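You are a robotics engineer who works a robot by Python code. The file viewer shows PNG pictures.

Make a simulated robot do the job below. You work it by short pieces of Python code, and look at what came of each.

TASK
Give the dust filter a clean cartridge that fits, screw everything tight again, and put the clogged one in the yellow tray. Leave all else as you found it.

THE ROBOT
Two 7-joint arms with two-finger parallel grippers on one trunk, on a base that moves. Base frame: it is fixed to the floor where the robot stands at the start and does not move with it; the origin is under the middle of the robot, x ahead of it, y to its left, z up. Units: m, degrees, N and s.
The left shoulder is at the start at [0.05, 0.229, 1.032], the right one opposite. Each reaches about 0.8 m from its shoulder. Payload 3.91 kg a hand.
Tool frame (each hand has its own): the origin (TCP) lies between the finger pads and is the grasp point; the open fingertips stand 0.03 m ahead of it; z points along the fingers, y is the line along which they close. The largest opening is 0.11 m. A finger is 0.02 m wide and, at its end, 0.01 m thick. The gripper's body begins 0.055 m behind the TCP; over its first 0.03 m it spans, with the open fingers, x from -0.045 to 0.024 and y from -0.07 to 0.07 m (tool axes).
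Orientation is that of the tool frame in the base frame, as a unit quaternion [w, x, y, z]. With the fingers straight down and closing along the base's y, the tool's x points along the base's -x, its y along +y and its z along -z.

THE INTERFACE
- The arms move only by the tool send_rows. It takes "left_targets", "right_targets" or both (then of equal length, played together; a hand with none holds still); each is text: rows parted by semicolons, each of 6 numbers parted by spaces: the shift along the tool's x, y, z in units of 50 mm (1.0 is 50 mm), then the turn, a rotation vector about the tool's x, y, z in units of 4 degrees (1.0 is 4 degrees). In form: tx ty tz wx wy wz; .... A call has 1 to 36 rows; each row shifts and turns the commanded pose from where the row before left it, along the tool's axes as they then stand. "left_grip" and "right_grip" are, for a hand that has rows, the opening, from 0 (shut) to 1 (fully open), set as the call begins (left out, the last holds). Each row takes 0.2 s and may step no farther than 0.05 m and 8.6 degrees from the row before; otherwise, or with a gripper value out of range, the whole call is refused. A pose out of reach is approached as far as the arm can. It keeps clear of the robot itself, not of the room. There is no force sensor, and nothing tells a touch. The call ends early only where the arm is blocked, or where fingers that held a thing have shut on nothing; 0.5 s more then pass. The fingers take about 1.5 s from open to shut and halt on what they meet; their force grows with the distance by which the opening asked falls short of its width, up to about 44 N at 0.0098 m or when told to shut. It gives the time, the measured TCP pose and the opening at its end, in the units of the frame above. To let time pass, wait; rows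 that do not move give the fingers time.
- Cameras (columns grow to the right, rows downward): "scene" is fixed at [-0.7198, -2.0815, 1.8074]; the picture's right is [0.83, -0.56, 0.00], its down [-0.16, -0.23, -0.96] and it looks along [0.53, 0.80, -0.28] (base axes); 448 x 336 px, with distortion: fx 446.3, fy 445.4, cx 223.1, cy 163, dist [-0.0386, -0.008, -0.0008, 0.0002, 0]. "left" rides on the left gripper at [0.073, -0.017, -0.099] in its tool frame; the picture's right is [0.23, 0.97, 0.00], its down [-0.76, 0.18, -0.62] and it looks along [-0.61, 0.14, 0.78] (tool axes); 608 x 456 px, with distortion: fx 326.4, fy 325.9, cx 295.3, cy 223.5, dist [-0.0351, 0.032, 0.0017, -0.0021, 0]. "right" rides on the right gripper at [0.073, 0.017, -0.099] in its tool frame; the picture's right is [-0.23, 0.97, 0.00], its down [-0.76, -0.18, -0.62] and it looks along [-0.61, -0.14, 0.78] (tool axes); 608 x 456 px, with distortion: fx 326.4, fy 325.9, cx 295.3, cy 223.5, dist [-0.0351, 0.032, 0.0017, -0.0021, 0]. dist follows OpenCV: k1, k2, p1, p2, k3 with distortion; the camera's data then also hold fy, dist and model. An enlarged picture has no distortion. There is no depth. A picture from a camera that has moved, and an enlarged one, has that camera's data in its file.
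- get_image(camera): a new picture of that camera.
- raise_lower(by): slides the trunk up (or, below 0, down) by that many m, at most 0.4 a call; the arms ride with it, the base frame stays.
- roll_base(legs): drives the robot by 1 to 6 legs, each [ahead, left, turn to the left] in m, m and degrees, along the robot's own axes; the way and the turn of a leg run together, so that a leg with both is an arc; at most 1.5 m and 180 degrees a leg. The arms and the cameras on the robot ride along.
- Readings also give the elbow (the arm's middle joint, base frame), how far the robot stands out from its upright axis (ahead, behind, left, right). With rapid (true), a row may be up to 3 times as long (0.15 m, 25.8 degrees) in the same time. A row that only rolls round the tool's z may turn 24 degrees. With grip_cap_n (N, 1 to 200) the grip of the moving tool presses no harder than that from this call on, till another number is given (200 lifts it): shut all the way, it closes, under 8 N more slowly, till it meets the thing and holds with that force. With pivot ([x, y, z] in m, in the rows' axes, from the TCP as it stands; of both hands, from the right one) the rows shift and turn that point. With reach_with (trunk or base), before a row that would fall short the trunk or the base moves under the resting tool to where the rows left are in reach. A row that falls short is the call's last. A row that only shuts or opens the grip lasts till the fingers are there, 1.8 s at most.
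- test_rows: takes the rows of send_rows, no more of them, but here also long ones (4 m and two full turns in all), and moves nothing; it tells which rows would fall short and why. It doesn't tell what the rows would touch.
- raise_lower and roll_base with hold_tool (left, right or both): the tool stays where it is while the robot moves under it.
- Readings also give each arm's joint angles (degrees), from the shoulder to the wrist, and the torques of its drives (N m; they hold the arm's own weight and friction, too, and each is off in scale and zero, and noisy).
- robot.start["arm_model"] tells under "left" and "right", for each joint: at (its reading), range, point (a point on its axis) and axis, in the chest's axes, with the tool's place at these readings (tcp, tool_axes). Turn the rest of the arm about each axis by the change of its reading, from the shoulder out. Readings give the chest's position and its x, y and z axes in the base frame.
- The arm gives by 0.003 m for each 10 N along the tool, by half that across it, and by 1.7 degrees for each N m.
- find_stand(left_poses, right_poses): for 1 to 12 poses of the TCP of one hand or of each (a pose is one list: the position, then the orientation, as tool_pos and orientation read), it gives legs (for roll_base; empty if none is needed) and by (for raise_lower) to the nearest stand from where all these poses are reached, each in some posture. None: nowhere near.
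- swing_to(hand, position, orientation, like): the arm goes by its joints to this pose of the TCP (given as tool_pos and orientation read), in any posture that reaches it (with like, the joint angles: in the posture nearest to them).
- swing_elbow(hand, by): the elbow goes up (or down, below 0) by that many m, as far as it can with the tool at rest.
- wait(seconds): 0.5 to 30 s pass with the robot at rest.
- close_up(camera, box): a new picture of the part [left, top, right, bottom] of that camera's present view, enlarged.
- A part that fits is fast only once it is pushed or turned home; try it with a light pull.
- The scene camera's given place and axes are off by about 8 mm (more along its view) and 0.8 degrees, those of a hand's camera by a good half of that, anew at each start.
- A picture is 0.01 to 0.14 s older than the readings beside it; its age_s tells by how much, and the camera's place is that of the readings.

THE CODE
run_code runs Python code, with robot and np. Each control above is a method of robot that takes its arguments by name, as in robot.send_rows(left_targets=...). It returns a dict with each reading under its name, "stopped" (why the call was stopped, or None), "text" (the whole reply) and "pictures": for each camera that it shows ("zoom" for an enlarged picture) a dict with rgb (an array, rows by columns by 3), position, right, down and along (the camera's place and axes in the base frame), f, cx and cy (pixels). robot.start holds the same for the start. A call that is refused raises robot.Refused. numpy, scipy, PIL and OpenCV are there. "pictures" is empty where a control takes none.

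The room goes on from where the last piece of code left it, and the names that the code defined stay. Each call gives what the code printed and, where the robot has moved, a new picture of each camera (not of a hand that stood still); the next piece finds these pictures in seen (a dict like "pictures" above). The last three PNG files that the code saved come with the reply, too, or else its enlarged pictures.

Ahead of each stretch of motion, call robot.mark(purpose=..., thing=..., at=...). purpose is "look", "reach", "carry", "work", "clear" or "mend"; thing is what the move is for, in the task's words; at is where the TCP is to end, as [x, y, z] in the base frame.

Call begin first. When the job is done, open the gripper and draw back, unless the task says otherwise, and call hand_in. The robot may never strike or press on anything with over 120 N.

Request:
begin()

```text
The code runs in /workdir/runs/start0.
clock: 0.0
left_tool_pos: [0.5186, 0.1858, 1.0432]
left_orientation: [-0.001, 0.0, 1.0, 0.0]
left_width: 0.1101
left_joint angles: [104.5, 30.6, -75.5, 74.2, -83.2, 114.3, -133.4]
left_joint torques: [14.93, -0.42, 7.43, 0.05, 0.04, -0.01, 0.07]
left_elbow: [0.3159, 0.3686, 1.1088]
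right_tool_pos: [0.4397, -0.1941, 1.1353]
right_orientation: [0.0, 0.001, 1.0, 0.0]
right_width: 0.1103
right_joint angles: [126.6, 35.8, -89.5, 81.3, -62.0, 115.2, -127.9]
right_joint torques: [9.35, -1.6, 5.0, -3.11, -0.01, -0.02, 0.11]
right_elbow: [0.2615, -0.3946, 1.1908]
trunk travel left (down, up): [-0.252, 0.251]
robot x, y, heading: [0.0004, -0.0005, -0.2]
stands out: [0.566, 0.295, 0.44, 0.457]
chest position: [-0.0013, 0.0011, 1.0324]
chest axes: [[1.0, 0.0, 0.0], [0.0, 1.0, 0.0], [0.0, 0.0, 1.0]]
at 0 s; pictures: scene, right, left
```

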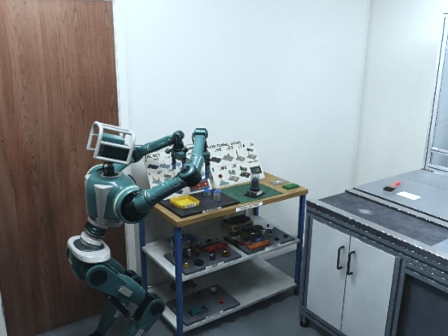

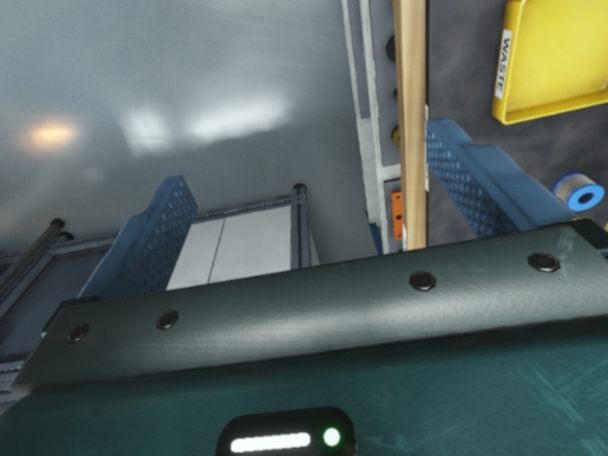

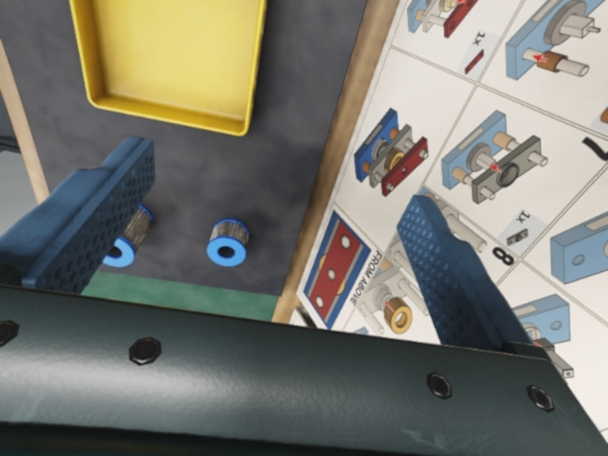

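```python
r=robot.close_up(camera="scene",box=[150,130,320,240])
r=robot.close_up(camera="scene",box=[220,155,295,211])
r=robot.close_up(camera="scene",box=[160,165,235,221])
print(robot.start.keys())
for k,v in robot.start['pictures'].items():
    print(k,{a:b for a,b in v.items() if a!='rgb'})
print(robot.start['arm_model'])
```

```text
dict_keys(['stopped', 'text', 'clock', 'left_tool_pos', 'left_orientation', 'left_width', 'left_joint angles', 'left_joint torques', 'left_elbow', 'right_tool_pos', 'right_orientation', 'right_width', 'right_joint angles', 'right_joint torques', 'right_elbow', 'trunk travel left (down, up)', 'robot x, y, heading', 'stands out', 'chest position', 'chest axes', 'pictures', 'arm_model'])
scene {'position': array([-0.7198, -2.0815,  1.8074]), 'right': array([ 0.8313, -0.5559,  0.    ]), 'down': array([-0.1555, -0.2326, -0.9601]), 'along': array([ 0.5337,  0.7981, -0.2798]), 'f': 446.3, 'cx': 223.1, 'cy': 163.0, 'fy': 445.4, 'dist': array([-0.0386, -0.008 , -0.0008,  0.0002,  0.    ]), 'model': 'radial', 'age_s': 0.099}
right {'position': array([ 0.3666, -0.1739,  1.2345]), 'right': array([0.2276, 0.9737, 0.0015]), 'down': array([ 0.7612, -0.1787,  0.6235]), 'along': array([ 0.6073, -0.1408, -0.7819]), 'f': 326.4, 'cx': 295.3, 'cy': 223.5, 'fy': 325.9, 'dist': array([-0.0351,  0.032 ,  0.0017, -0.0021,  0.    ]), 'model': 'radial', 'age_s': 0.027}
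left {'position': array([0.4456, 0.1717, 1.1392]), 'right': array([-2.276e-01,  9.738e-01, -3.000e-04]), 'down': array([0.7613, 0.1781, 0.6234]), 'along': array([ 0.607 ,  0.1417, -0.782 ]), 'f': 326.4, 'cx': 295.3, 'cy': 223.5, 'fy': 325.9, 'dist': array([-0.0351,  0.032 ,  0.0017, -0.0021,  0.    ]), 'model': 'radial', 'age_s': 0.031}
{'left': {'at': [104.53, 30.65, -75.45, 74.18, -83.21, 114.32, -133.36], 'range': [[-66.0, 170.0], [-23.0, 147.0], [-147.0, 147.0], [2.0, 144.0], [-164.0, 164.0], [-115.0, 115.0], [-172.0, 172.0]], 'point': [[0.05, 0.1646, 0.0], [0.05, 0.229, 0.0], [0.1275, 0.2764, 0.0201], [0.3165, 0.3704, 0.0742], [0.3903, 0.3211, 0.1159], [0.518, 0.186, 0.1999], [0.518, 0.186, 0.1449]], 'axis': [[0.0, -1.0, 0.0], [-0.2508, 0.0, 0.968], [-0.8328, -0.5097, -0.2158], [0.3667, -0.2161, -0.9049], [-0.626, 0.6622, -0.4118], [0.7268, 0.6869, -0.0002], [0.0001, 0.0002, 1.0]], 'slides': [False, False, False, False, False, False, False], 'tcp': [0.518, 0.186, 0.0099], 'tool_axes': [[-1.0, -0.0003, 0.0001], [-0.0003, 1.0, -0.0002], [-0.0001, -0.0002, -1.0]]}, 'right': {'at': [126.6, 35.76, -89.46, 81.26, -62.03, 115.16, -127.94], 'range': [[-66.0, 170.0], [-23.0, 147.0], [-147.0, 147.0], [2.0, 144.0], [-164.0, 164.0], [-115.0, 115.0], [-172.0, 172.0]], 'point': [[0.05, -0.1646, 0.0], [0.05, -0.229, 0.0], [0.1106, -0.2833, 0.045], [0.2612, -0.3939, 0.1571], [0.3262, -0.3395, 0.2064], [0.4399, -0.194, 0.2932], [0.4398, -0.194, 0.2382]], 'axis': [[0.0, -1.0, 0.0], [0.5962, 0.0, -0.8028], [0.6515, -0.5844, 0.4838], [-0.6006, -0.0076, 0.7995], [0.5572, 0.7132, 0.4254], [-0.7881, 0.6155, 0.0004], [-0.0002, 0.0004, -1.0]], 'slides': [False, False, False, False, False, False, False], 'tcp': [0.4398, -0.1939, 0.1032], 'tool_axes': [[-1.0, 0.0009, 0.0002], [0.0009, 1.0, 0.0004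], [-0.0002, 0.0004, -1.0]]}}
at 0 s; pictures: 002_zoom.png, 003_zoom.png, 004_zoom.png
```

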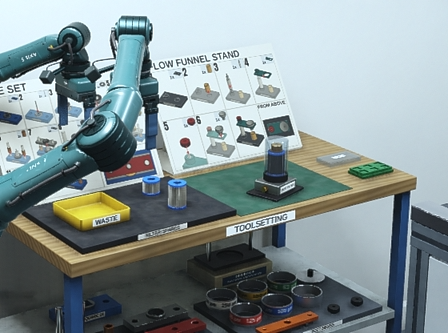

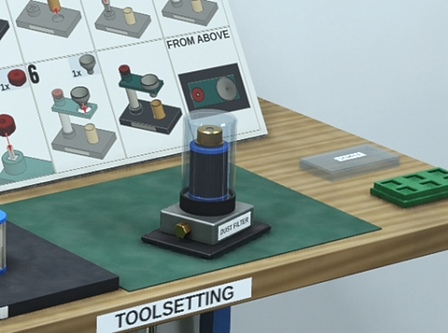

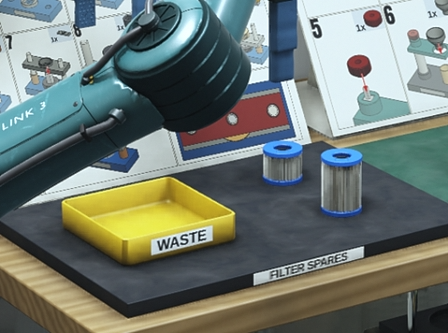

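```python
from PIL import Image
import cv2
def up(r,name,k=2):
    p=r['pictures']['zoom']
    im=Image.fromarray(p['rgb']); im=im.resize((im.width*k,im.height*k),Image.LANCZOS); im.save(name)
    print(name,{a:b for a,b in p.items() if a!='rgb'},p['rgb'].shape)
    return p
zA=up(robot.close_up(camera="scene",box=[231,168,279,204]),'a.png')
zB=up(robot.close_up(camera="scene",box=[188,177,236,213]),'b.png')
zC=up(robot.close_up(camera="left",box=[80,170,280,320]),'c.png')
```

```text
a.png {'position': array([-0.7198, -2.0815,  1.8074]), 'right': array([ 0.8313, -0.5559,  0.    ]), 'down': array([-0.1555, -0.2326, -0.9601]), 'along': array([ 0.5337,  0.7981, -0.2798]), 'f': 4106.8, 'cx': -69.8, 'cy': -45.9, 'age_s': 0.099} (333, 448, 3)
b.png {'position': array([-0.7198, -2.0815,  1.8074]), 'right': array([ 0.8313, -0.5559,  0.    ]), 'down': array([-0.1555, -0.2326, -0.9601]), 'along': array([ 0.5337,  0.7981, -0.2798]), 'f': 4106.8, 'cx': 326.3, 'cy': -129.0, 'age_s': 0.099} (333, 448, 3)
c.png {'position': array([0.4456, 0.1717, 1.1392]), 'right': array([-2.276e-01,  9.738e-01, -3.000e-04]), 'down': array([0.7613, 0.1781, 0.6234]), 'along': array([ 0.607 ,  0.1417, -0.782 ]), 'f': 981.3, 'cx': 652.3, 'cy': 162.8, 'age_s': 0.031} (454, 608, 3)
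at 0 s; pictures: a.png, b.png, c.png
```

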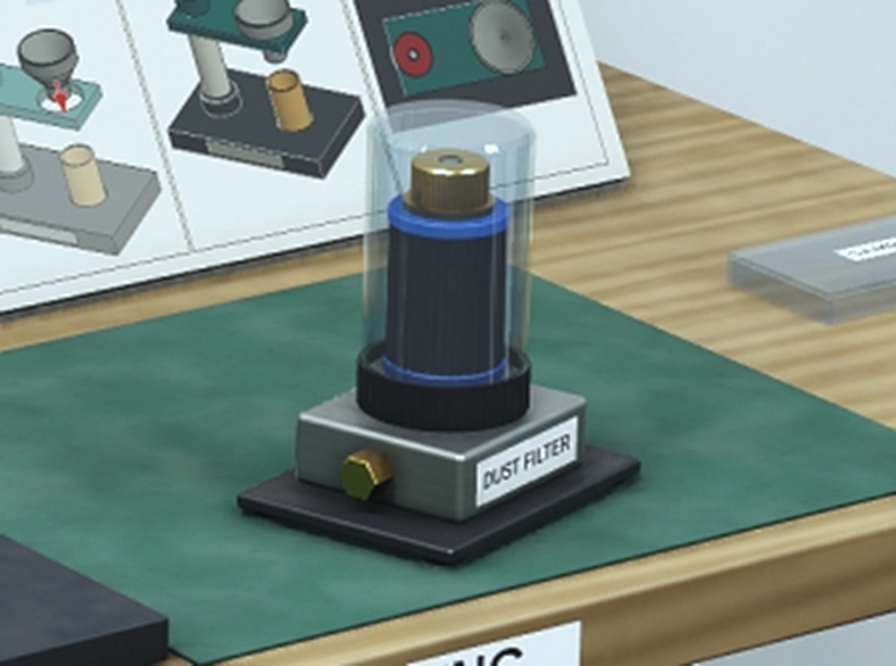

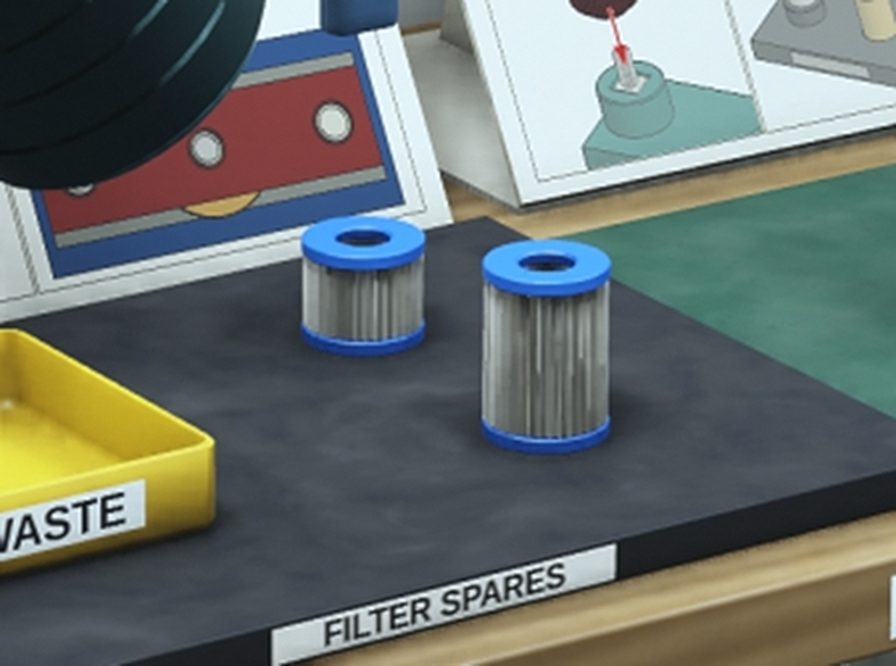

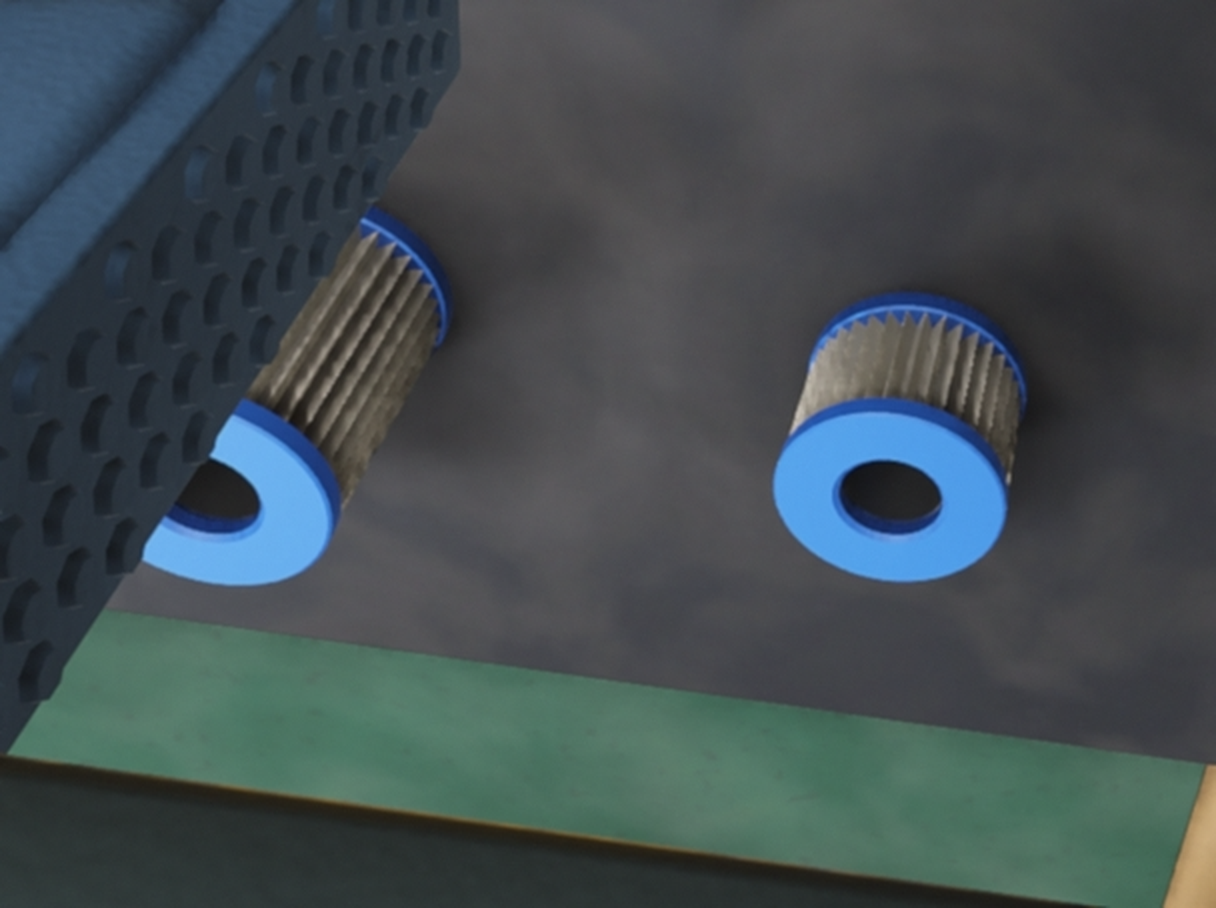

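```python
from scipy.spatial.transform import Rotation as Rot
def ray(p,u,v):
    if 'dist' in p:
        K=np.array([[p['f'],0,p['cx']],[0,p.get('fy',p['f']),p['cy']],[0,0,1]])
        x,y=cv2.undistortPoints(np.array([[[u,v]]],float),K,np.array(p['dist']))[0,0]
    else:
        x=(u-p['cx'])/p['f']; y=(v-p['cy'])/p['f']
    d=np.array(p['along'])+x*np.array(p['right'])+y*np.array(p['down'])
    return np.array(p['position']),d/np.linalg.norm(d)
def tri(*rs):
    A=np.zeros((3,3));b=np.zeros(3)
    for o,d in rs:
        M=np.eye(3)-np.outer(d,d);A+=M;b+=M@o
    X=np.linalg.solve(A,b)
    return X,[np.linalg.norm(np.cross(X-o,d)) for o,d in rs]
def onz(r,z):
    o,d=r; return o+d*(z-o[2])/d[2]
def proj(p,X):
    X=np.atleast_2d(X)-np.array(p['position'])
    c=np.stack([X@np.array(p['right']),X@np.array(p['down']),X@np.array(p['along'])],1)
    if 'dist' in p:
        K=np.array([[p['f'],0,p['cx']],[0,p.get('fy',p['f']),p['cy']],[0,0,1]])
        return cv2.projectPoints(c,np.zeros(3),np.zeros(3),K,np.array(p['dist']))[0][:,0]
    return np.stack([p['cx']+p['f']*c[:,0]/c[:,2],p['cy']+p['f']*c[:,1]/c[:,2]],1)
def r2(p,u,v,k=2): return ray(p,(u+0.5)/k-0.5,(v+0.5)/k-0.5)
np.set_printoptions(precision=4,suppress=True)
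S=robot.start['pictures']
print('short top',tri(r2(zB,363,237),r2(zC,889,497)))
print('tall top',tri(r2(zB,547,262),r2(zC,207,497)))
zD=up(robot.close_up(camera="right",box=[488,140,608,230]),'d.png')
zE=up(robot.close_up(camera="scene",box=[130,120,330,336]),'e.png')
```

```text
short top (array([0.6749, 0.1578, 0.8797]), [np.float64(0.02003450720395197), np.float64(0.02003450720395202)])
tall top (array([0.6797, 0.0542, 0.9011]), [np.float64(0.018889802128336873), np.float64(0.01888980212833649)])
d.png {'position': array([ 0.3666, -0.1739,  1.2345]), 'right': array([0.2276, 0.9737, 0.0015]), 'down': array([ 0.7612, -0.1787,  0.6235]), 'along': array([ 0.6073, -0.1408, -0.7819]), 'f': 1620.2, 'cx': -964.7, 'cy': 422.5, 'age_s': 0.027} (454, 608, 3)
e.png {'position': array([-0.7198, -2.0815,  1.8074]), 'right': array([ 0.8313, -0.5559,  0.    ]), 'down': array([-0.1555, -0.2326, -0.9601]), 'along': array([ 0.5337,  0.7981, -0.2798]), 'f': 681.0, 'cx': 213.2, 'cy': 65.7, 'age_s': 0.099} (333, 448, 3)
at 0 s; pictures: d.png, e.png
```

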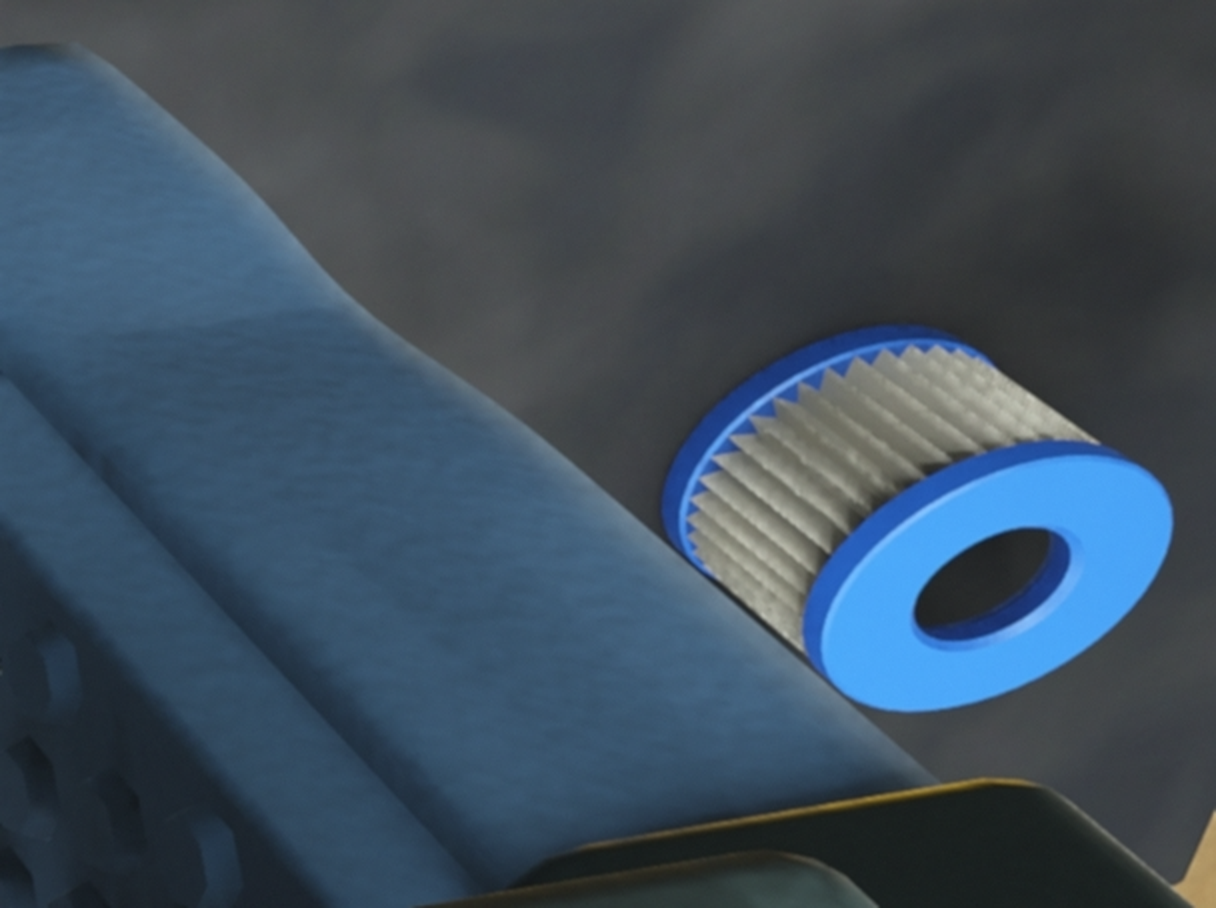

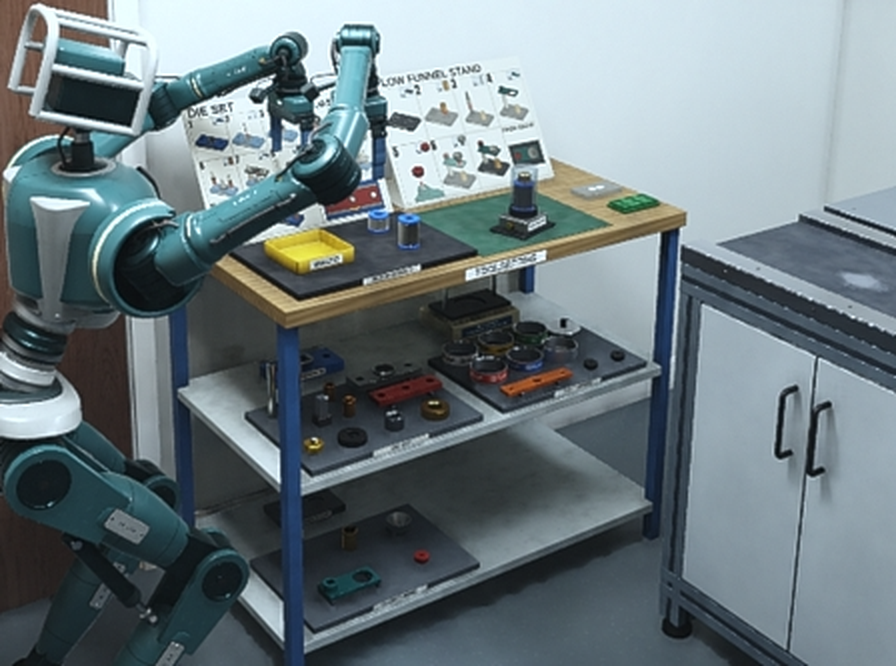

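```python
print('short top',tri(r2(zD,997,584),r2(zC,889,497)))
def sv(p,name,k=2):
    im=Image.fromarray(p['rgb']); im=im.resize((im.width*k,im.height*k),Image.LANCZOS); im.save(name)
sv(S['left'],'l.png');sv(S['right'],'r.png');sv(S['scene'],'s.png',3)
```

```text
short top (array([0.6974, 0.1539, 0.8771]), [np.float64(0.005704620532139821), np.float64(0.005704620532139924)])
at 0 s; pictures: l.png, r.png, s.png
```

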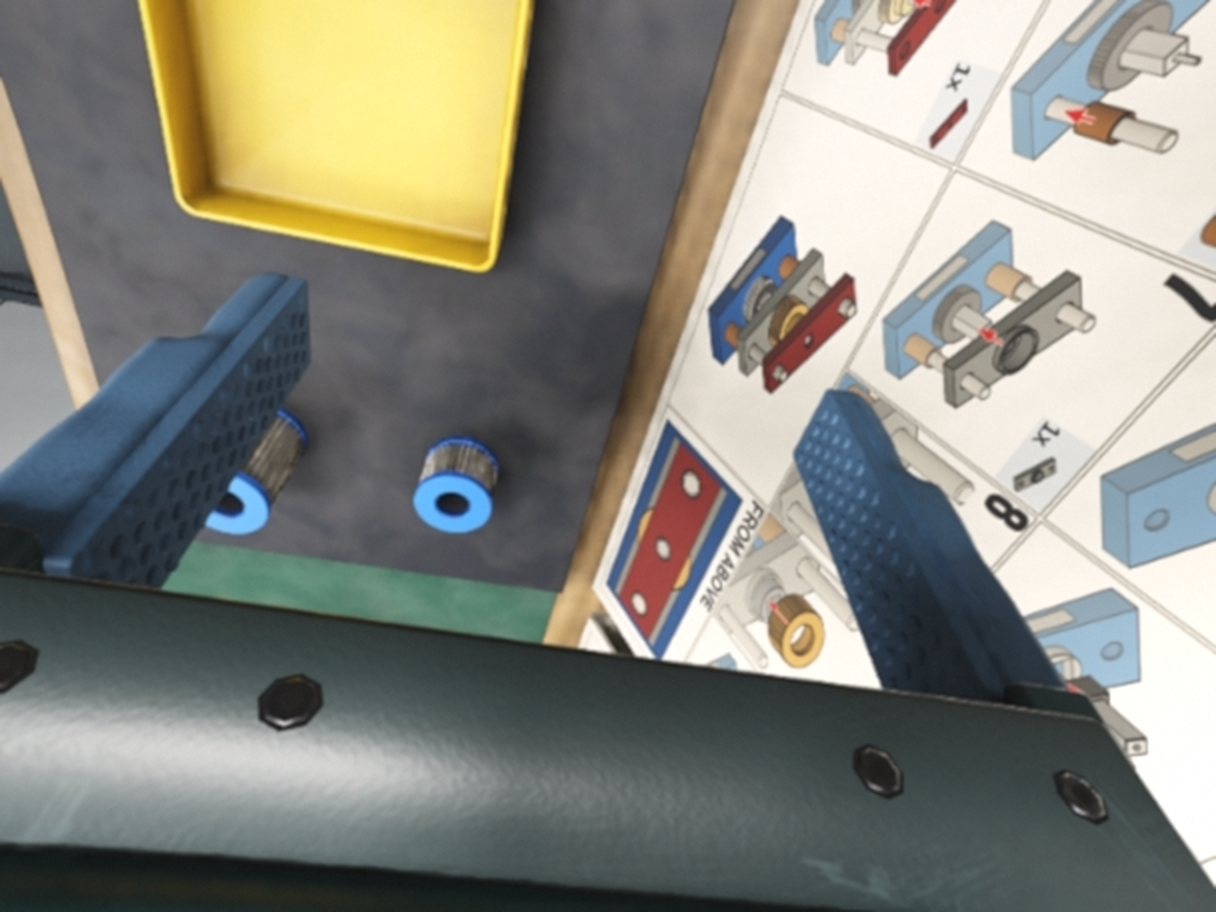

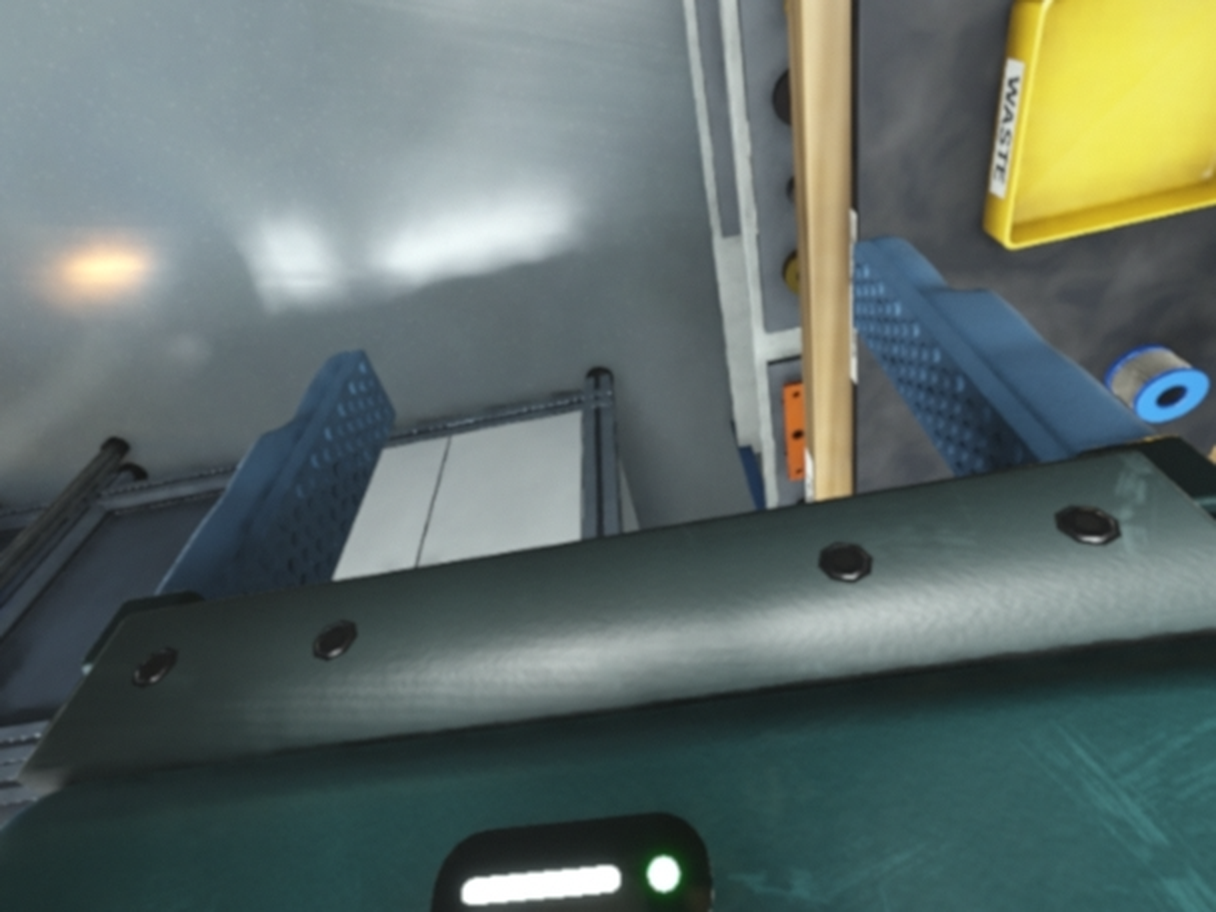

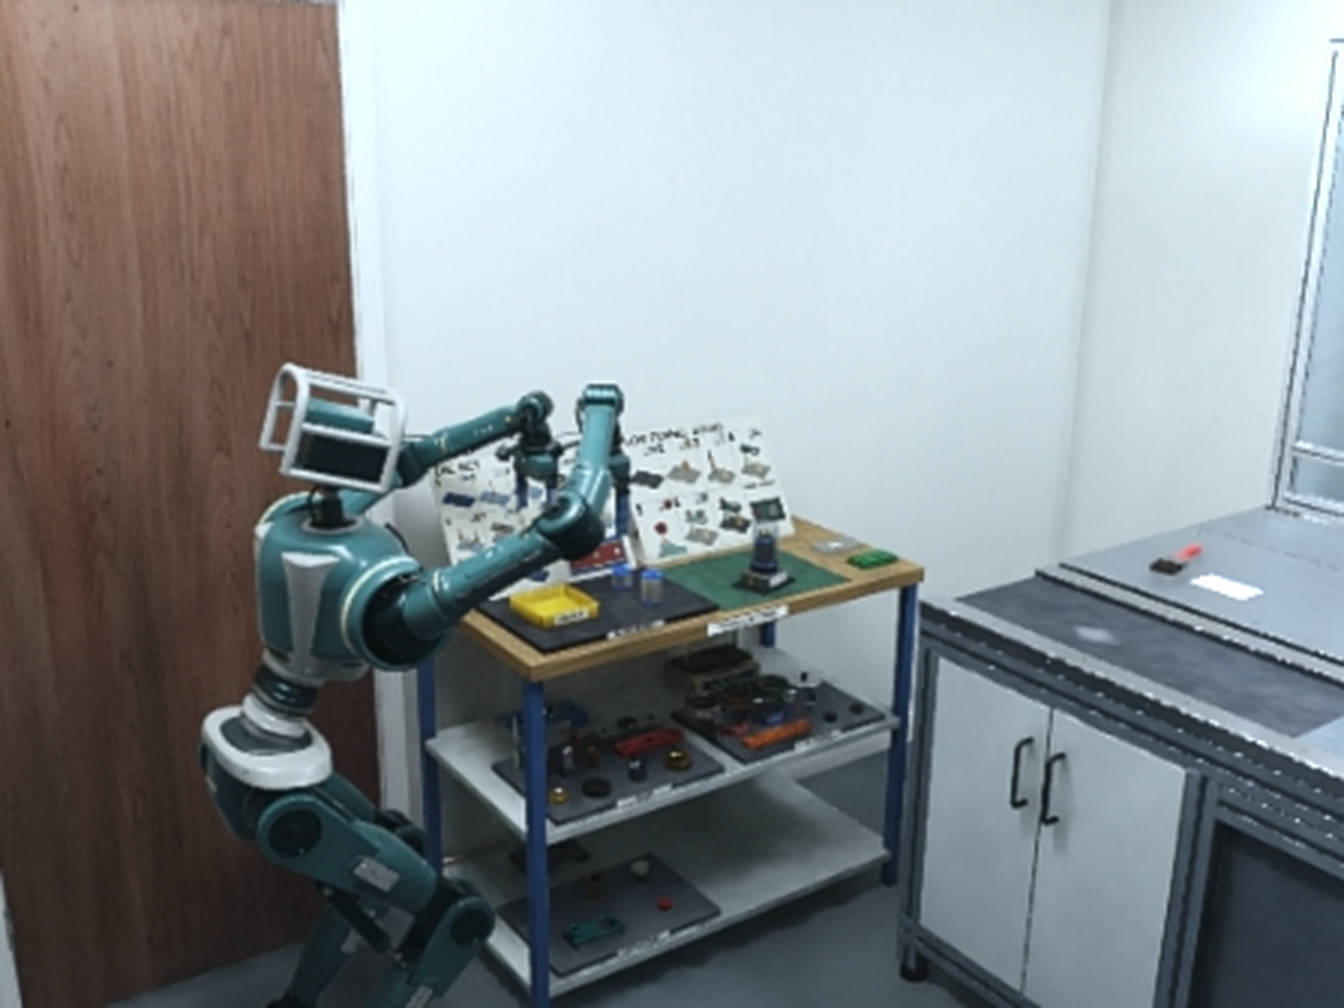

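```python
Xt=tri(r2(S['left'],185,212),r2(S['right'],1009,247)); print('tray corner',Xt)
Xs=tri(r2(zD,997,584),r2(zC,889,497))[0]
from scipy.optimize import least_squares
obs=[(r2(zB,363,237),Xs),(r2(zB,212,440),Xt[0])]
def res(w):
    R=Rot.from_rotvec(w).as_matrix(); out=[]
    for (o,d),X in obs:
        out+=list(np.cross(X-o,R@d)/0.005)
    return out+list(w/np.radians(0.8))
w=least_squares(res,np.zeros(3)).x; print(np.degrees(w),res(w))
Rs=Rot.from_rotvec(w).as_matrix()
def fs(p):
    q=dict(p)
    for k in('right','down','along'): q[k]=Rs@np.array(p[k])
    return q
A=fs(zA);B=fs(zB);E=fs(zE);SS=fs(S['scene'])
print('tall top',tri(r2(B,547,262),r2(zC,207,497)))
print('short top',tri(r2(B,363,237),r2(zC,889,497)))
for z in (0.82,0.83,0.84):
    print(z,'cart corners',onz(r2(E,286,313),z),onz(r2(E,686,212),z),onz(r2(E,553,160),z))
    print('  filter plate',onz(r2(A,238,508),z),onz(r2(A,450,565),z),onz(r2(A,641,474),z))
print('cab foot',onz(r2(SS,913,975),0),onz(r2(S['right'],598,375),0),onz(r2(S['right'],115,445),0))
print('cart foot',onz(r2(SS,890,885),0))
```

```text
tray corner (array([0.5653, 0.0314, 0.8707]), [np.float64(0.00519271041195528), np.float64(0.005192710411955317)])
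[ 0.1234 -0.4056 -0.6715] [np.float64(-0.0002306461723611264), np.float64(-0.0800374309013252), np.float64(-0.192679029458942), np.float64(-0.020644451452622725), np.float64(0.15356478491083125), np.float64(0.31806958093709703), np.float64(0.15426095095635747), np.float64(-0.5069892802806462), np.float64(-0.839332846860642)]
tall top (array([0.7039, 0.0461, 0.9011]), [np.float64(0.0025435415345298443), np.float64(0.002543541534529768)])
short top (array([0.7009, 0.1545, 0.8784]), [np.float64(0.0023657680234171687), np.float64(0.002365768023417402)])
0.82 cart corners [ 0.3581 -0.0693  0.82  ] [ 1.354  -0.0725  0.82  ] [1.3587 0.3907 0.82  ]
  filter plate [0.9204 0.0691 0.82  ] [ 0.9467 -0.0167  0.82  ] [1.06   0.0178 0.82  ]
0.83 cart corners [ 0.3472 -0.0897  0.83  ] [ 1.333  -0.0928  0.83  ] [1.3377 0.3656 0.83  ]
  filter plate [0.9038 0.0473 0.83  ] [ 0.9298 -0.0376  0.83  ] [ 1.042  -0.0034  0.83  ]
0.84 cart corners [ 0.3363 -0.1101  0.84  ] [ 1.312  -0.1131  0.84  ] [1.3166 0.3406 0.84  ]
  filter plate [0.8872 0.0255 0.84  ] [ 0.913  -0.0585  0.84  ] [ 1.024  -0.0247  0.84  ]
cab foot [ 0.8652 -1.5213  0.    ] [ 1.1278 -0.3342  0.    ] [ 1.0527 -1.5147  0.    ]
cart foot [ 1.0369 -1.3653  0.    ]
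at 0 s; pictures: none, as the robot has not moved
```

```python
print('cab foot',onz(r2(SS,913,975,3),0),'cart foot',onz(r2(SS,890,885,3),0))
for z in (0.85,0.88,0.9): print(z,onz(r2(SS,920,603,3),z),onz(r2(SS,1340,790,3),z), onz(r2(SS,1270,505,3),z))
def ony(r,y):
    o,d=r; return o+d*(y-o[1])/d[1]
def onx(r,x):
    o,d=r; return o+d*(x-o[0])/d[0]
print('knee',ony(r2(SS,495,925,3),-0.15))
print('poster',onz(r2(SS,795,530,3),0.83),ony(r2(SS,755,418,3),0.36))
for nm,(u,v) in dict(bowltop=(450,122),nuttop=(450,160),carttop=(449,205),cartbot=(447,370),ringtop=(445,362),ringbot=(444,400),blocktop=(441,408)).items():
    print(nm,ony(r2(A,u,v),0.025))
def Rdown(yaw):  # yaw: heading in which the camera looks (tool -x)
    return Rot.from_euler('z',yaw,degrees=True).as_matrix()@np.diag([-1.,1,-1])
def q(R):
    x=Rot.from_matrix(R).as_quat(); return [x[3],x[0],x[1],x[2]]
def Rq(qq): return Rot.from_quat([qq[1],qq[2],qq[3],qq[0]]).as_matrix()
def P(p,R): return [float(a) for a in list(p)+q(R)]
rp=[P([0.975,0.025,0.92],Rdown(90)),P([0.975,0.025,1.08],Rdown(90)),P([0.704,0.046,0.88],Rdown(90)),P([0.5,0.1,0.9],Rdown(90))]
print(robot.find_stand(right_poses=rp)['text'])
print(robot.find_stand(right_poses=rp[:2],left_poses=rp)['text'])
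print(robot.find_stand(right_poses=rp[:2])['text'])
print(robot.find_stand(left_poses=rp)['text'])
```

```text
cab foot [ 1.131 -0.331  0.   ] cart foot [ 1.3354 -0.042   0.    ]
0.85 [ 1.1314 -0.2813  0.85  ] [ 1.0908 -1.1965  0.85  ] [ 2.3754 -0.275   0.85  ]
0.88 [ 1.0734 -0.3377  0.88  ] [ 1.0341 -1.2242  0.88  ] [ 2.2784 -0.3316  0.88  ]
0.9 [ 1.0347 -0.3753  0.9   ] [ 0.9963 -1.2427  0.9   ] [ 2.2138 -0.3694  0.9   ]
knee [ 0.2236 -0.15    0.369 ]
poster [1.2738 0.2852 0.83  ] [1.2022 0.36   1.102 ]
bowltop [0.9753 0.025  0.9632]
nuttop [0.9757 0.025  0.9494]
carttop [0.9758 0.025  0.9331]
cartbot [0.9768 0.025  0.8728]
ringtop [0.9758 0.025  0.8759]
ringbot [0.9758 0.025  0.862 ]
blocktop [0.9745 0.025  0.8593]
legs: [[0.45, -0.375, 0.0], [0.0, 0.0, 90.0]]
by: 0.1
legs: [[0.75, -0.375, 0.0], [0.0, 0.0, 60.0]]
by: 0.1
legs: [[0.45, -0.375, 0.0], [0.0, 0.0, 90.0]]
by: 0.1
legs: [[0.525, -0.375, 0.0]]
by: 0.0
at 0 s; pictures: scene
```

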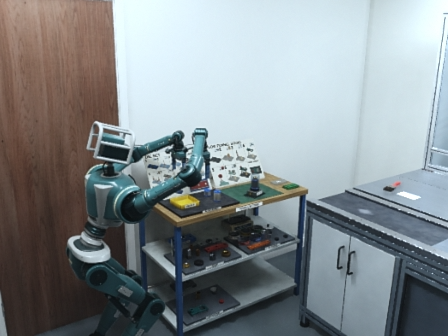

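```python
LOG=[]
cur=dict(robot.start)
def upd(r):
    global cur
    for k,v in r.items():
        if k not in('pictures',): cur[k]=v
    return r
def pose(h): return np.array(cur[h+'_tool_pos']),Rq(cur[h+'_orientation'])
def snap(h,tag=''):
    r=upd(robot.get_image(camera=h)); p=dict(r['pictures'][h]); p['tcp'],p['R']=pose(h); p['hand']=h; p['tag']=tag; p['width']=cur[h+'_width']
    LOG.append(p); return p
def zoom(h,box,name=None,k=2):
    r=upd(robot.close_up(camera=h,box=[int(b) for b in box])); p=dict(r['pictures']['zoom'])
    if h!='scene': p['tcp'],p['R']=pose(h)
    p['hand']=h
    if name: sv(p,name,k)
    return p
def st():
    for k in ('stopped','clock','left_tool_pos','left_orientation','left_width','left_joint angles','left_joint torques','right_tool_pos','right_orientation','right_width','right_joint angles','right_joint torques','robot x, y, heading','chest position'): print(k,cur.get(k))
snap('left','start');snap('right','start')
def arc(chord,th0,dth):
    a=np.radians(dth); s=1 if abs(a)<1e-6 else (a/2)/np.sin(a/2)
    t=-np.radians(th0)-a/2
    v=s*np.array([[np.cos(t),-np.sin(t)],[np.sin(t),np.cos(t)]])@np.array(chord)
    return [float(v[0]),float(v[1]),float(dth)]
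robot.mark(purpose="reach",thing="dust filter",at=[1.10,-0.11,1.285])
upd(robot.raise_lower(by=0.15)); snap('left','raised');snap('right','raised')
legs=[[0.03,-0.36,0],arc([0.69,-0.055],0,62)]; print(legs)
r=upd(robot.roll_base(legs=legs)); print(r['text'])
snap('left','stand');snap('right','stand')
```

```text
[[0.03, -0.36, 0], [0.5915608167917253, -0.42285132907347484, 62.0]]
clock: 10.4
left_tool_pos: [0.7969, 0.1263, 1.1921]
left_orientation: [0.0, -0.518, 0.855, -0.001]
left_width: 0.1101
left_joint angles: [104.7, 30.6, -75.6, 74.1, -83.1, 114.3, -133.4]
left_joint torques: [15.15, -0.65, 7.7, 0.11, 0.02, -0.03, 0.02]
left_elbow: [0.5417, 0.0334, 1.2564]
right_tool_pos: [1.0966, -0.1182, 1.2848]
right_orientation: [0.0, -0.518, 0.856, 0.0]
right_width: 0.1103
right_joint angles: [126.7, 35.7, -89.6, 81.1, -61.9, 115.2, -128.0]
right_joint torques: [9.21, -1.35, 4.96, -3.05, 0.0, -0.02, 0.08]
right_elbow: [1.1916, -0.3704, 1.3387]
trunk travel left (down, up): [-0.401, 0.102]
robot x, y, heading: [0.7208, -0.4173, 62.1]
stands out: [0.566, 0.295, 0.44, 0.456]
chest position: [0.7222, -0.4187, 1.1817]
chest axes: [[0.4641, 0.8858, -0.0001], [-0.8858, 0.4641, 0.0001], [0.0001, 0.0001, 1.0]]
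cut short: leg 2
at 10 s; pictures: scene, right, left
```

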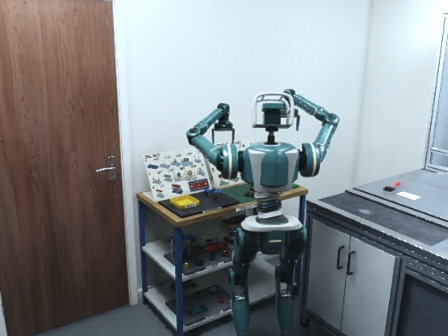

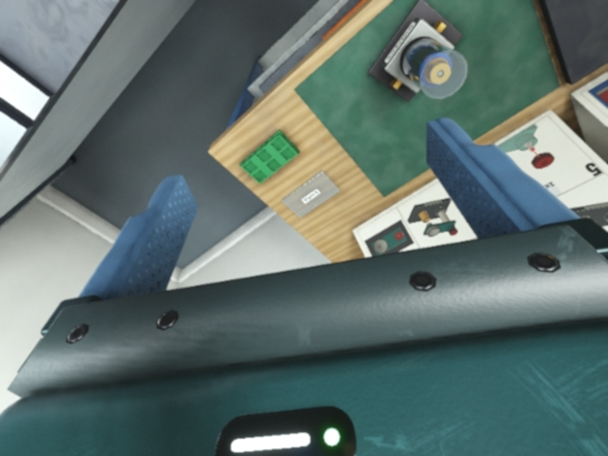

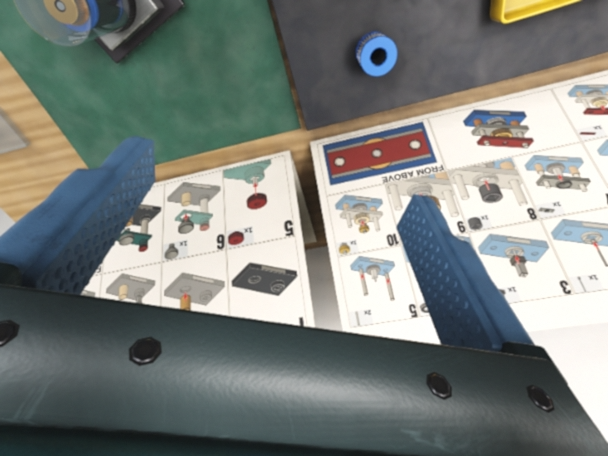

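```python
print(r['stopped'], r.get('cut short'))
z1=zoom('right',[350,0,490,105],'a.png')
z2=zoom('left',[0,0,200,150],'b.png')
z3=zoom('scene',[200,230,340,336],'c.png')
```

```text
None leg 2
at 10 s; pictures: a.png, b.png, c.png
```

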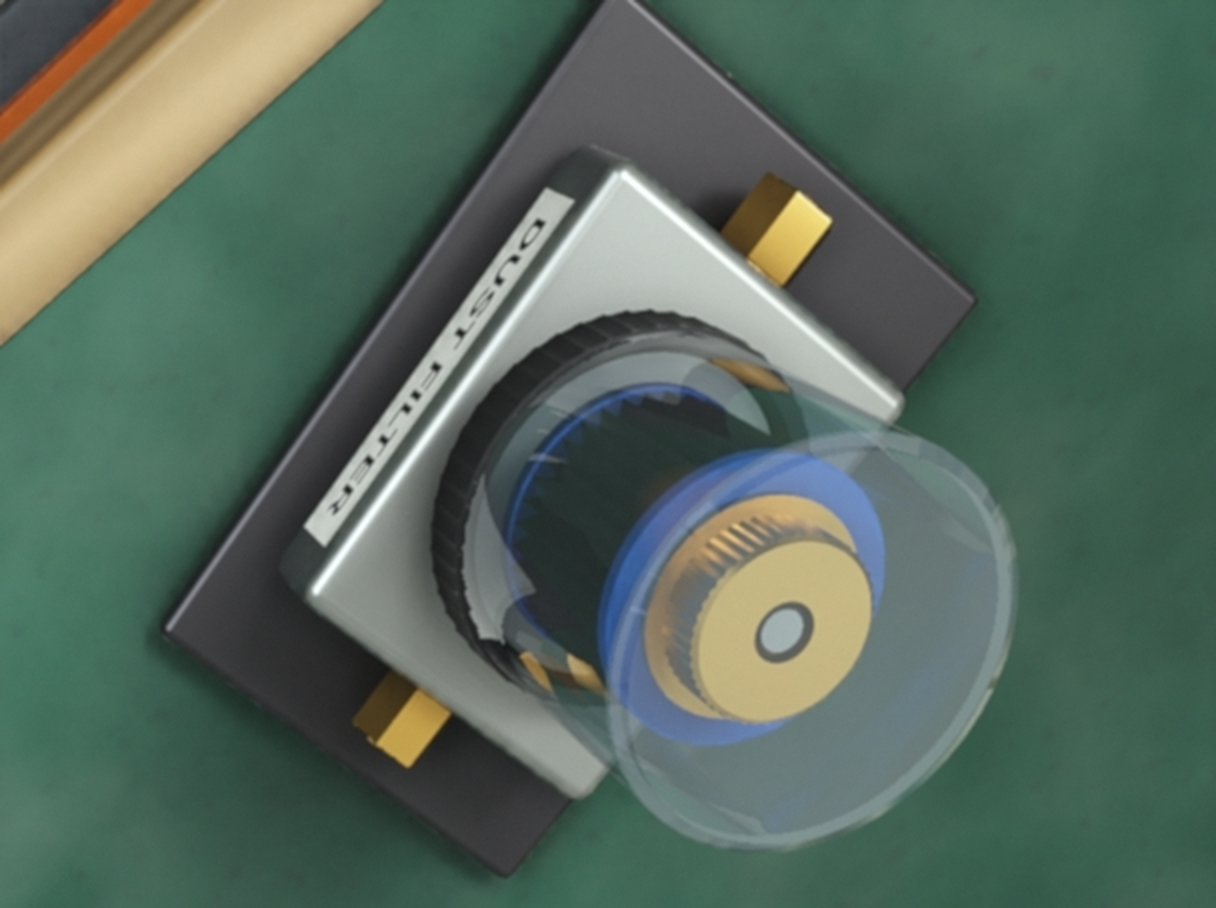

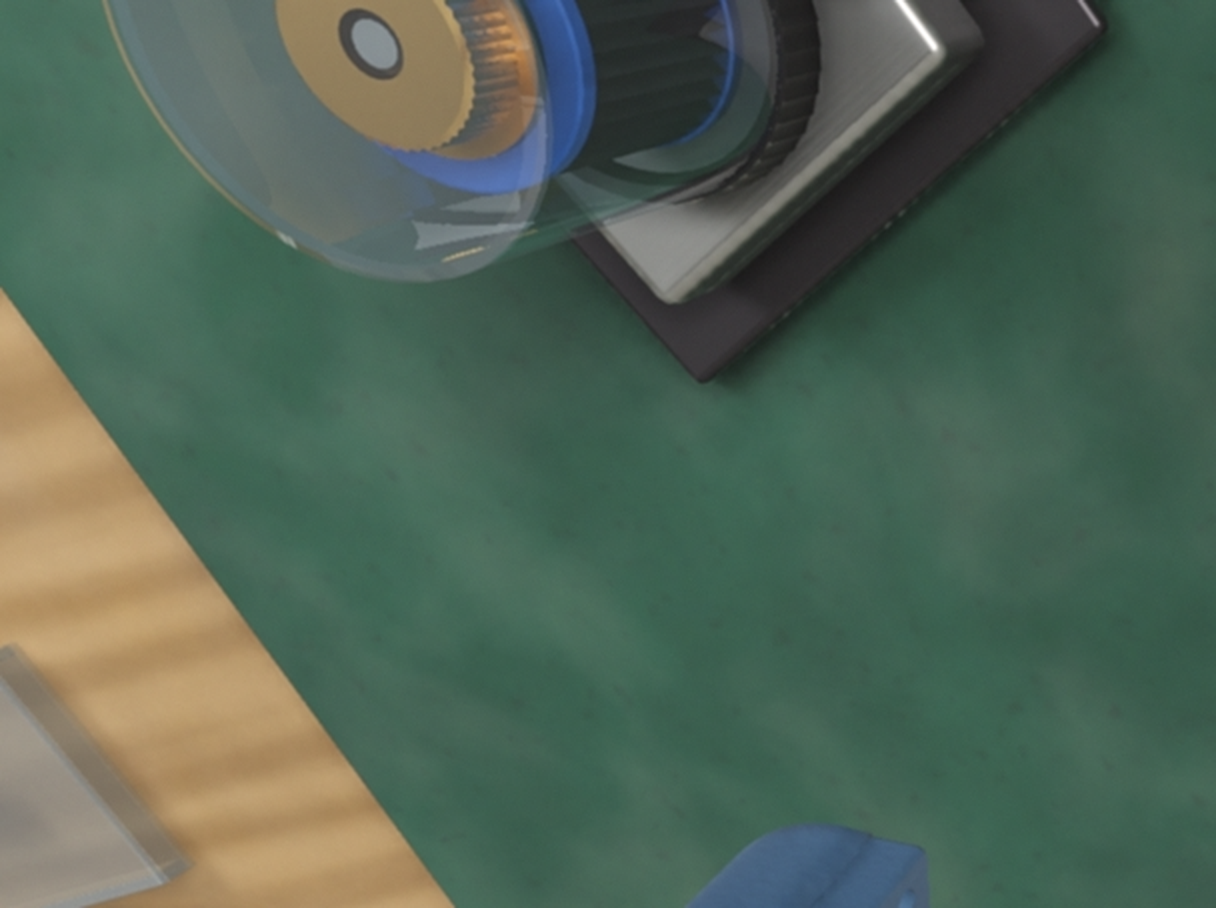

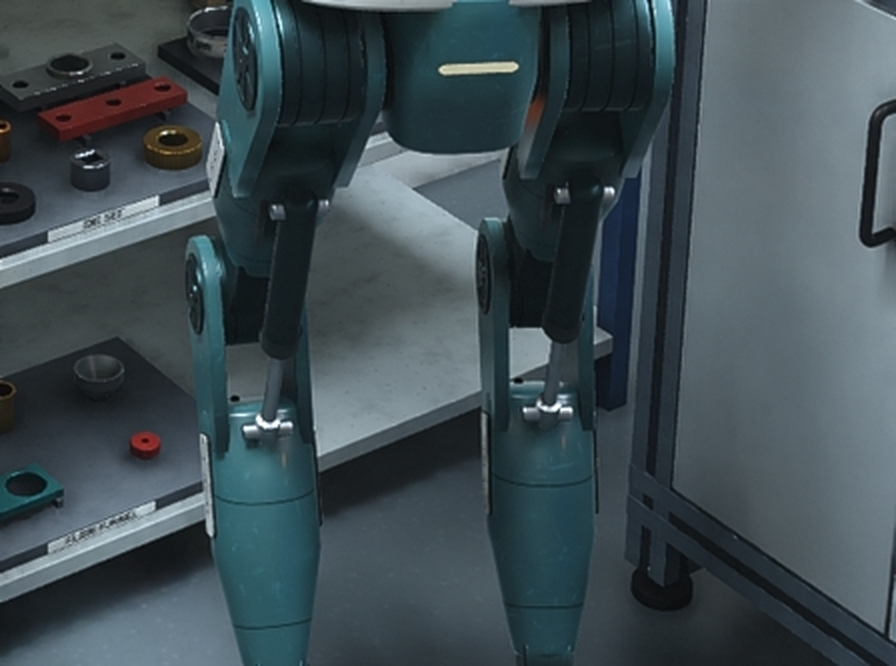

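```python
print('stud',tri(r2(z1,783,631),r2(z2,372,43)))
print('block corner',tri(r2(z1,579,795),r2(z2,672,300)), tri(r2(z1,899,403),r2(z2,938,50)))
print('plate corner',tri(r2(z1,508,875),r2(z2,702,381)), tri(r2(z1,975,300),r2(z2,1099,26)))
zB2=zoom('scene',[188,177,236,213])
g=lambda p:cv2.cvtColor(p['rgb'],cv2.COLOR_RGB2GRAY).astype(np.float32)
print(cv2.phaseCorrelate(g(zB),g(zB2)))
for p in LOG:
    R=p['R'];print(p['hand'],p['tag'],R.T@(np.array(p['position'])-p['tcp']),R.T@p['right'],R.T@p['down'],R.T@p['along'])
# path helper
def rows_from(p0,R0,poses):
    out=[];p,R=np.array(p0),R0
    for pn,Rn in poses:
        t=R.T@(np.array(pn)-p)/0.05; w=np.degrees(Rot.from_matrix(R.T@Rn).as_rotvec())/4
        out.append(' '.join('%.5f'%a for a in list(t)+list(w))); p,R=np.array(pn),Rn
    return '; '.join(out)
def yaw_of(R): return np.degrees(np.arctan2(-R[1,0],-R[0,0]))
p0,R0=pose('right'); y0=yaw_of(R0); print(y0)
N=35
ps=[(p0+(np.array([0.975,0.025,1.03])-p0)*i/N,Rdown(y0-270*i/N)) for i in range(1,N+1)]
print(robot.test_rows(right_targets=rows_from(p0,R0,ps))['text'])
```

```text
stud (array([0.9788, 0.0279, 0.9513]), [np.float64(0.004311200247494561), np.float64(0.004311200247494496)])
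block corner (array([1.0049, 0.072 , 0.8601]), [np.float64(0.004804337814250889), np.float64(0.004804337814250948)]) (array([0.9335, 0.0485, 0.8601]), [np.float64(0.004270026181734692), np.float64(0.0042700261817345715)])
plate corner (array([1.0207, 0.0882, 0.8359]), [np.float64(0.005075934568844064), np.float64(0.005075934568844392)]) (array([0.911 , 0.0527, 0.8338]), [np.float64(0.004146661660363366), np.float64(0.004146661660363356)])
((-0.0951830356358414, -0.011957516562659976), 0.6485515593069571)
left start [ 0.0732 -0.0141 -0.0959] [0.2276 0.9738 0.0008] [-0.7601  0.1781 -0.6249] [-0.6086  0.1417  0.7808]
right start [ 0.0731  0.0201 -0.0992] [-0.2257  0.9742 -0.0015] [-0.7616 -0.1772 -0.6235] [-0.6076 -0.1396  0.7819]
left raised [ 0.0724 -0.0158 -0.098 ] [0.2273 0.9738 0.0017] [-0.7602  0.1786 -0.6247] [-0.6085  0.1408  0.7809]
right raised [ 0.0751  0.0185 -0.0983] [-0.2262  0.9741  0.0002] [-0.7623 -0.1769 -0.6226] [-0.6065 -0.141   0.7825]
left stand [ 0.0719 -0.0162 -0.098 ] [ 0.2267  0.9739 -0.0013] [-0.7605  0.1761 -0.625 ] [-0.6086  0.1426  0.7806]
right stand [ 0.0721  0.019  -0.0982] [-0.2281  0.9737 -0.0006] [-0.7613 -0.1788 -0.6231] [-0.6068 -0.1418  0.7821]
62.35963550993286
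every row is in reach
at 10 s; pictures: scene, 027_zoom.png
```

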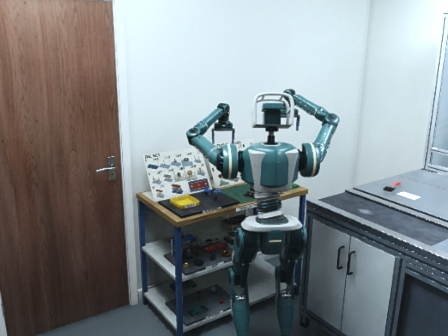

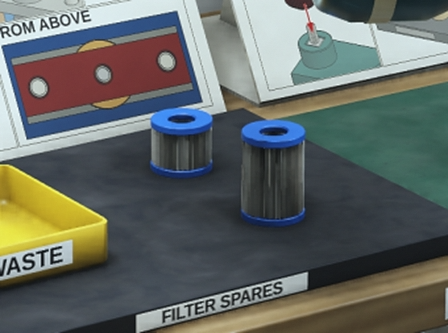

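```python
def orth(M):
    U,_,Vt=np.linalg.svd(M); return U@Vt
MNT={}
for h in('left','right'):
    ps_=[p for p in LOG if p['hand']==h]
    MNT[h]=(np.mean([p['R'].T@(np.array(p['position'])-p['tcp']) for p in ps_],0), orth(np.mean([p['R'].T@np.stack([p['right'],p['down'],p['along']],1) for p in ps_],0)))
MNT0=dict(MNT)
def cam_at(h,tcp,R,p=None):
    t,M=MNT[h]; c=dict(p if p is not None else S[h]); C=R@M
    c.update(position=np.array(tcp)+R@t,right=C[:,0],down=C[:,1],along=C[:,2]); return c
def cal(p): return cam_at(p['hand'],p['tcp'],p['R'],p)
def interp(p0,R0,p1,R1,N):
    w=Rot.from_matrix(R0.T@R1).as_rotvec()
    return [(p0+(np.array(p1)-p0)*i/N,R0@Rot.from_rotvec(w*i/N).as_matrix()) for i in range(1,N+1)]
pl,Rl=pose('left')
for tcp,yaw,tilt in [([0.77,0.05,1.05],45,35),([0.77,0.05,1.05],35,35),([0.77,0.03,1.03],40,40),([0.77,0.03,1.03],30,40)]:
    R=Rot.from_euler('y',-tilt,degrees=True).as_matrix()@Rdown(yaw)
    c=cam_at('left',tcp,R)
    print(tcp,yaw,tilt,c['position'],proj(c,[[0.978,0.028,z] for z in(0.83,0.95,1.05)]).round(0).tolist())
    print(robot.test_rows(left_targets=rows_from(pl,Rl,interp(pl,Rl,tcp,R,12)))['text'].split('\nat ')[0])
```

```text
[0.77, 0.05, 1.05] 45 35 [ 0.6811 -0.0121  1.1065] [[250.0, 56.0], [179.0, 121.0], [98.0, 196.0]]
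every row is in reach
[0.77, 0.05, 1.05] 35 35 [ 0.6728 -0.0042  1.1007] [[252.0, 64.0], [192.0, 139.0], [127.0, 222.0]]
every row is in reach
[0.77, 0.03, 1.03] 40 40 [ 0.6725 -0.0284  1.0752] [[270.0, 70.0], [203.0, 146.0], [131.0, 227.0]]
every row is in reach
[0.77, 0.03, 1.03] 30 40 [ 0.6653 -0.0196  1.0691] [[274.0, 74.0], [218.0, 159.0], [161.0, 246.0]]
every row is in reach
at 10 s; pictures: scene
```

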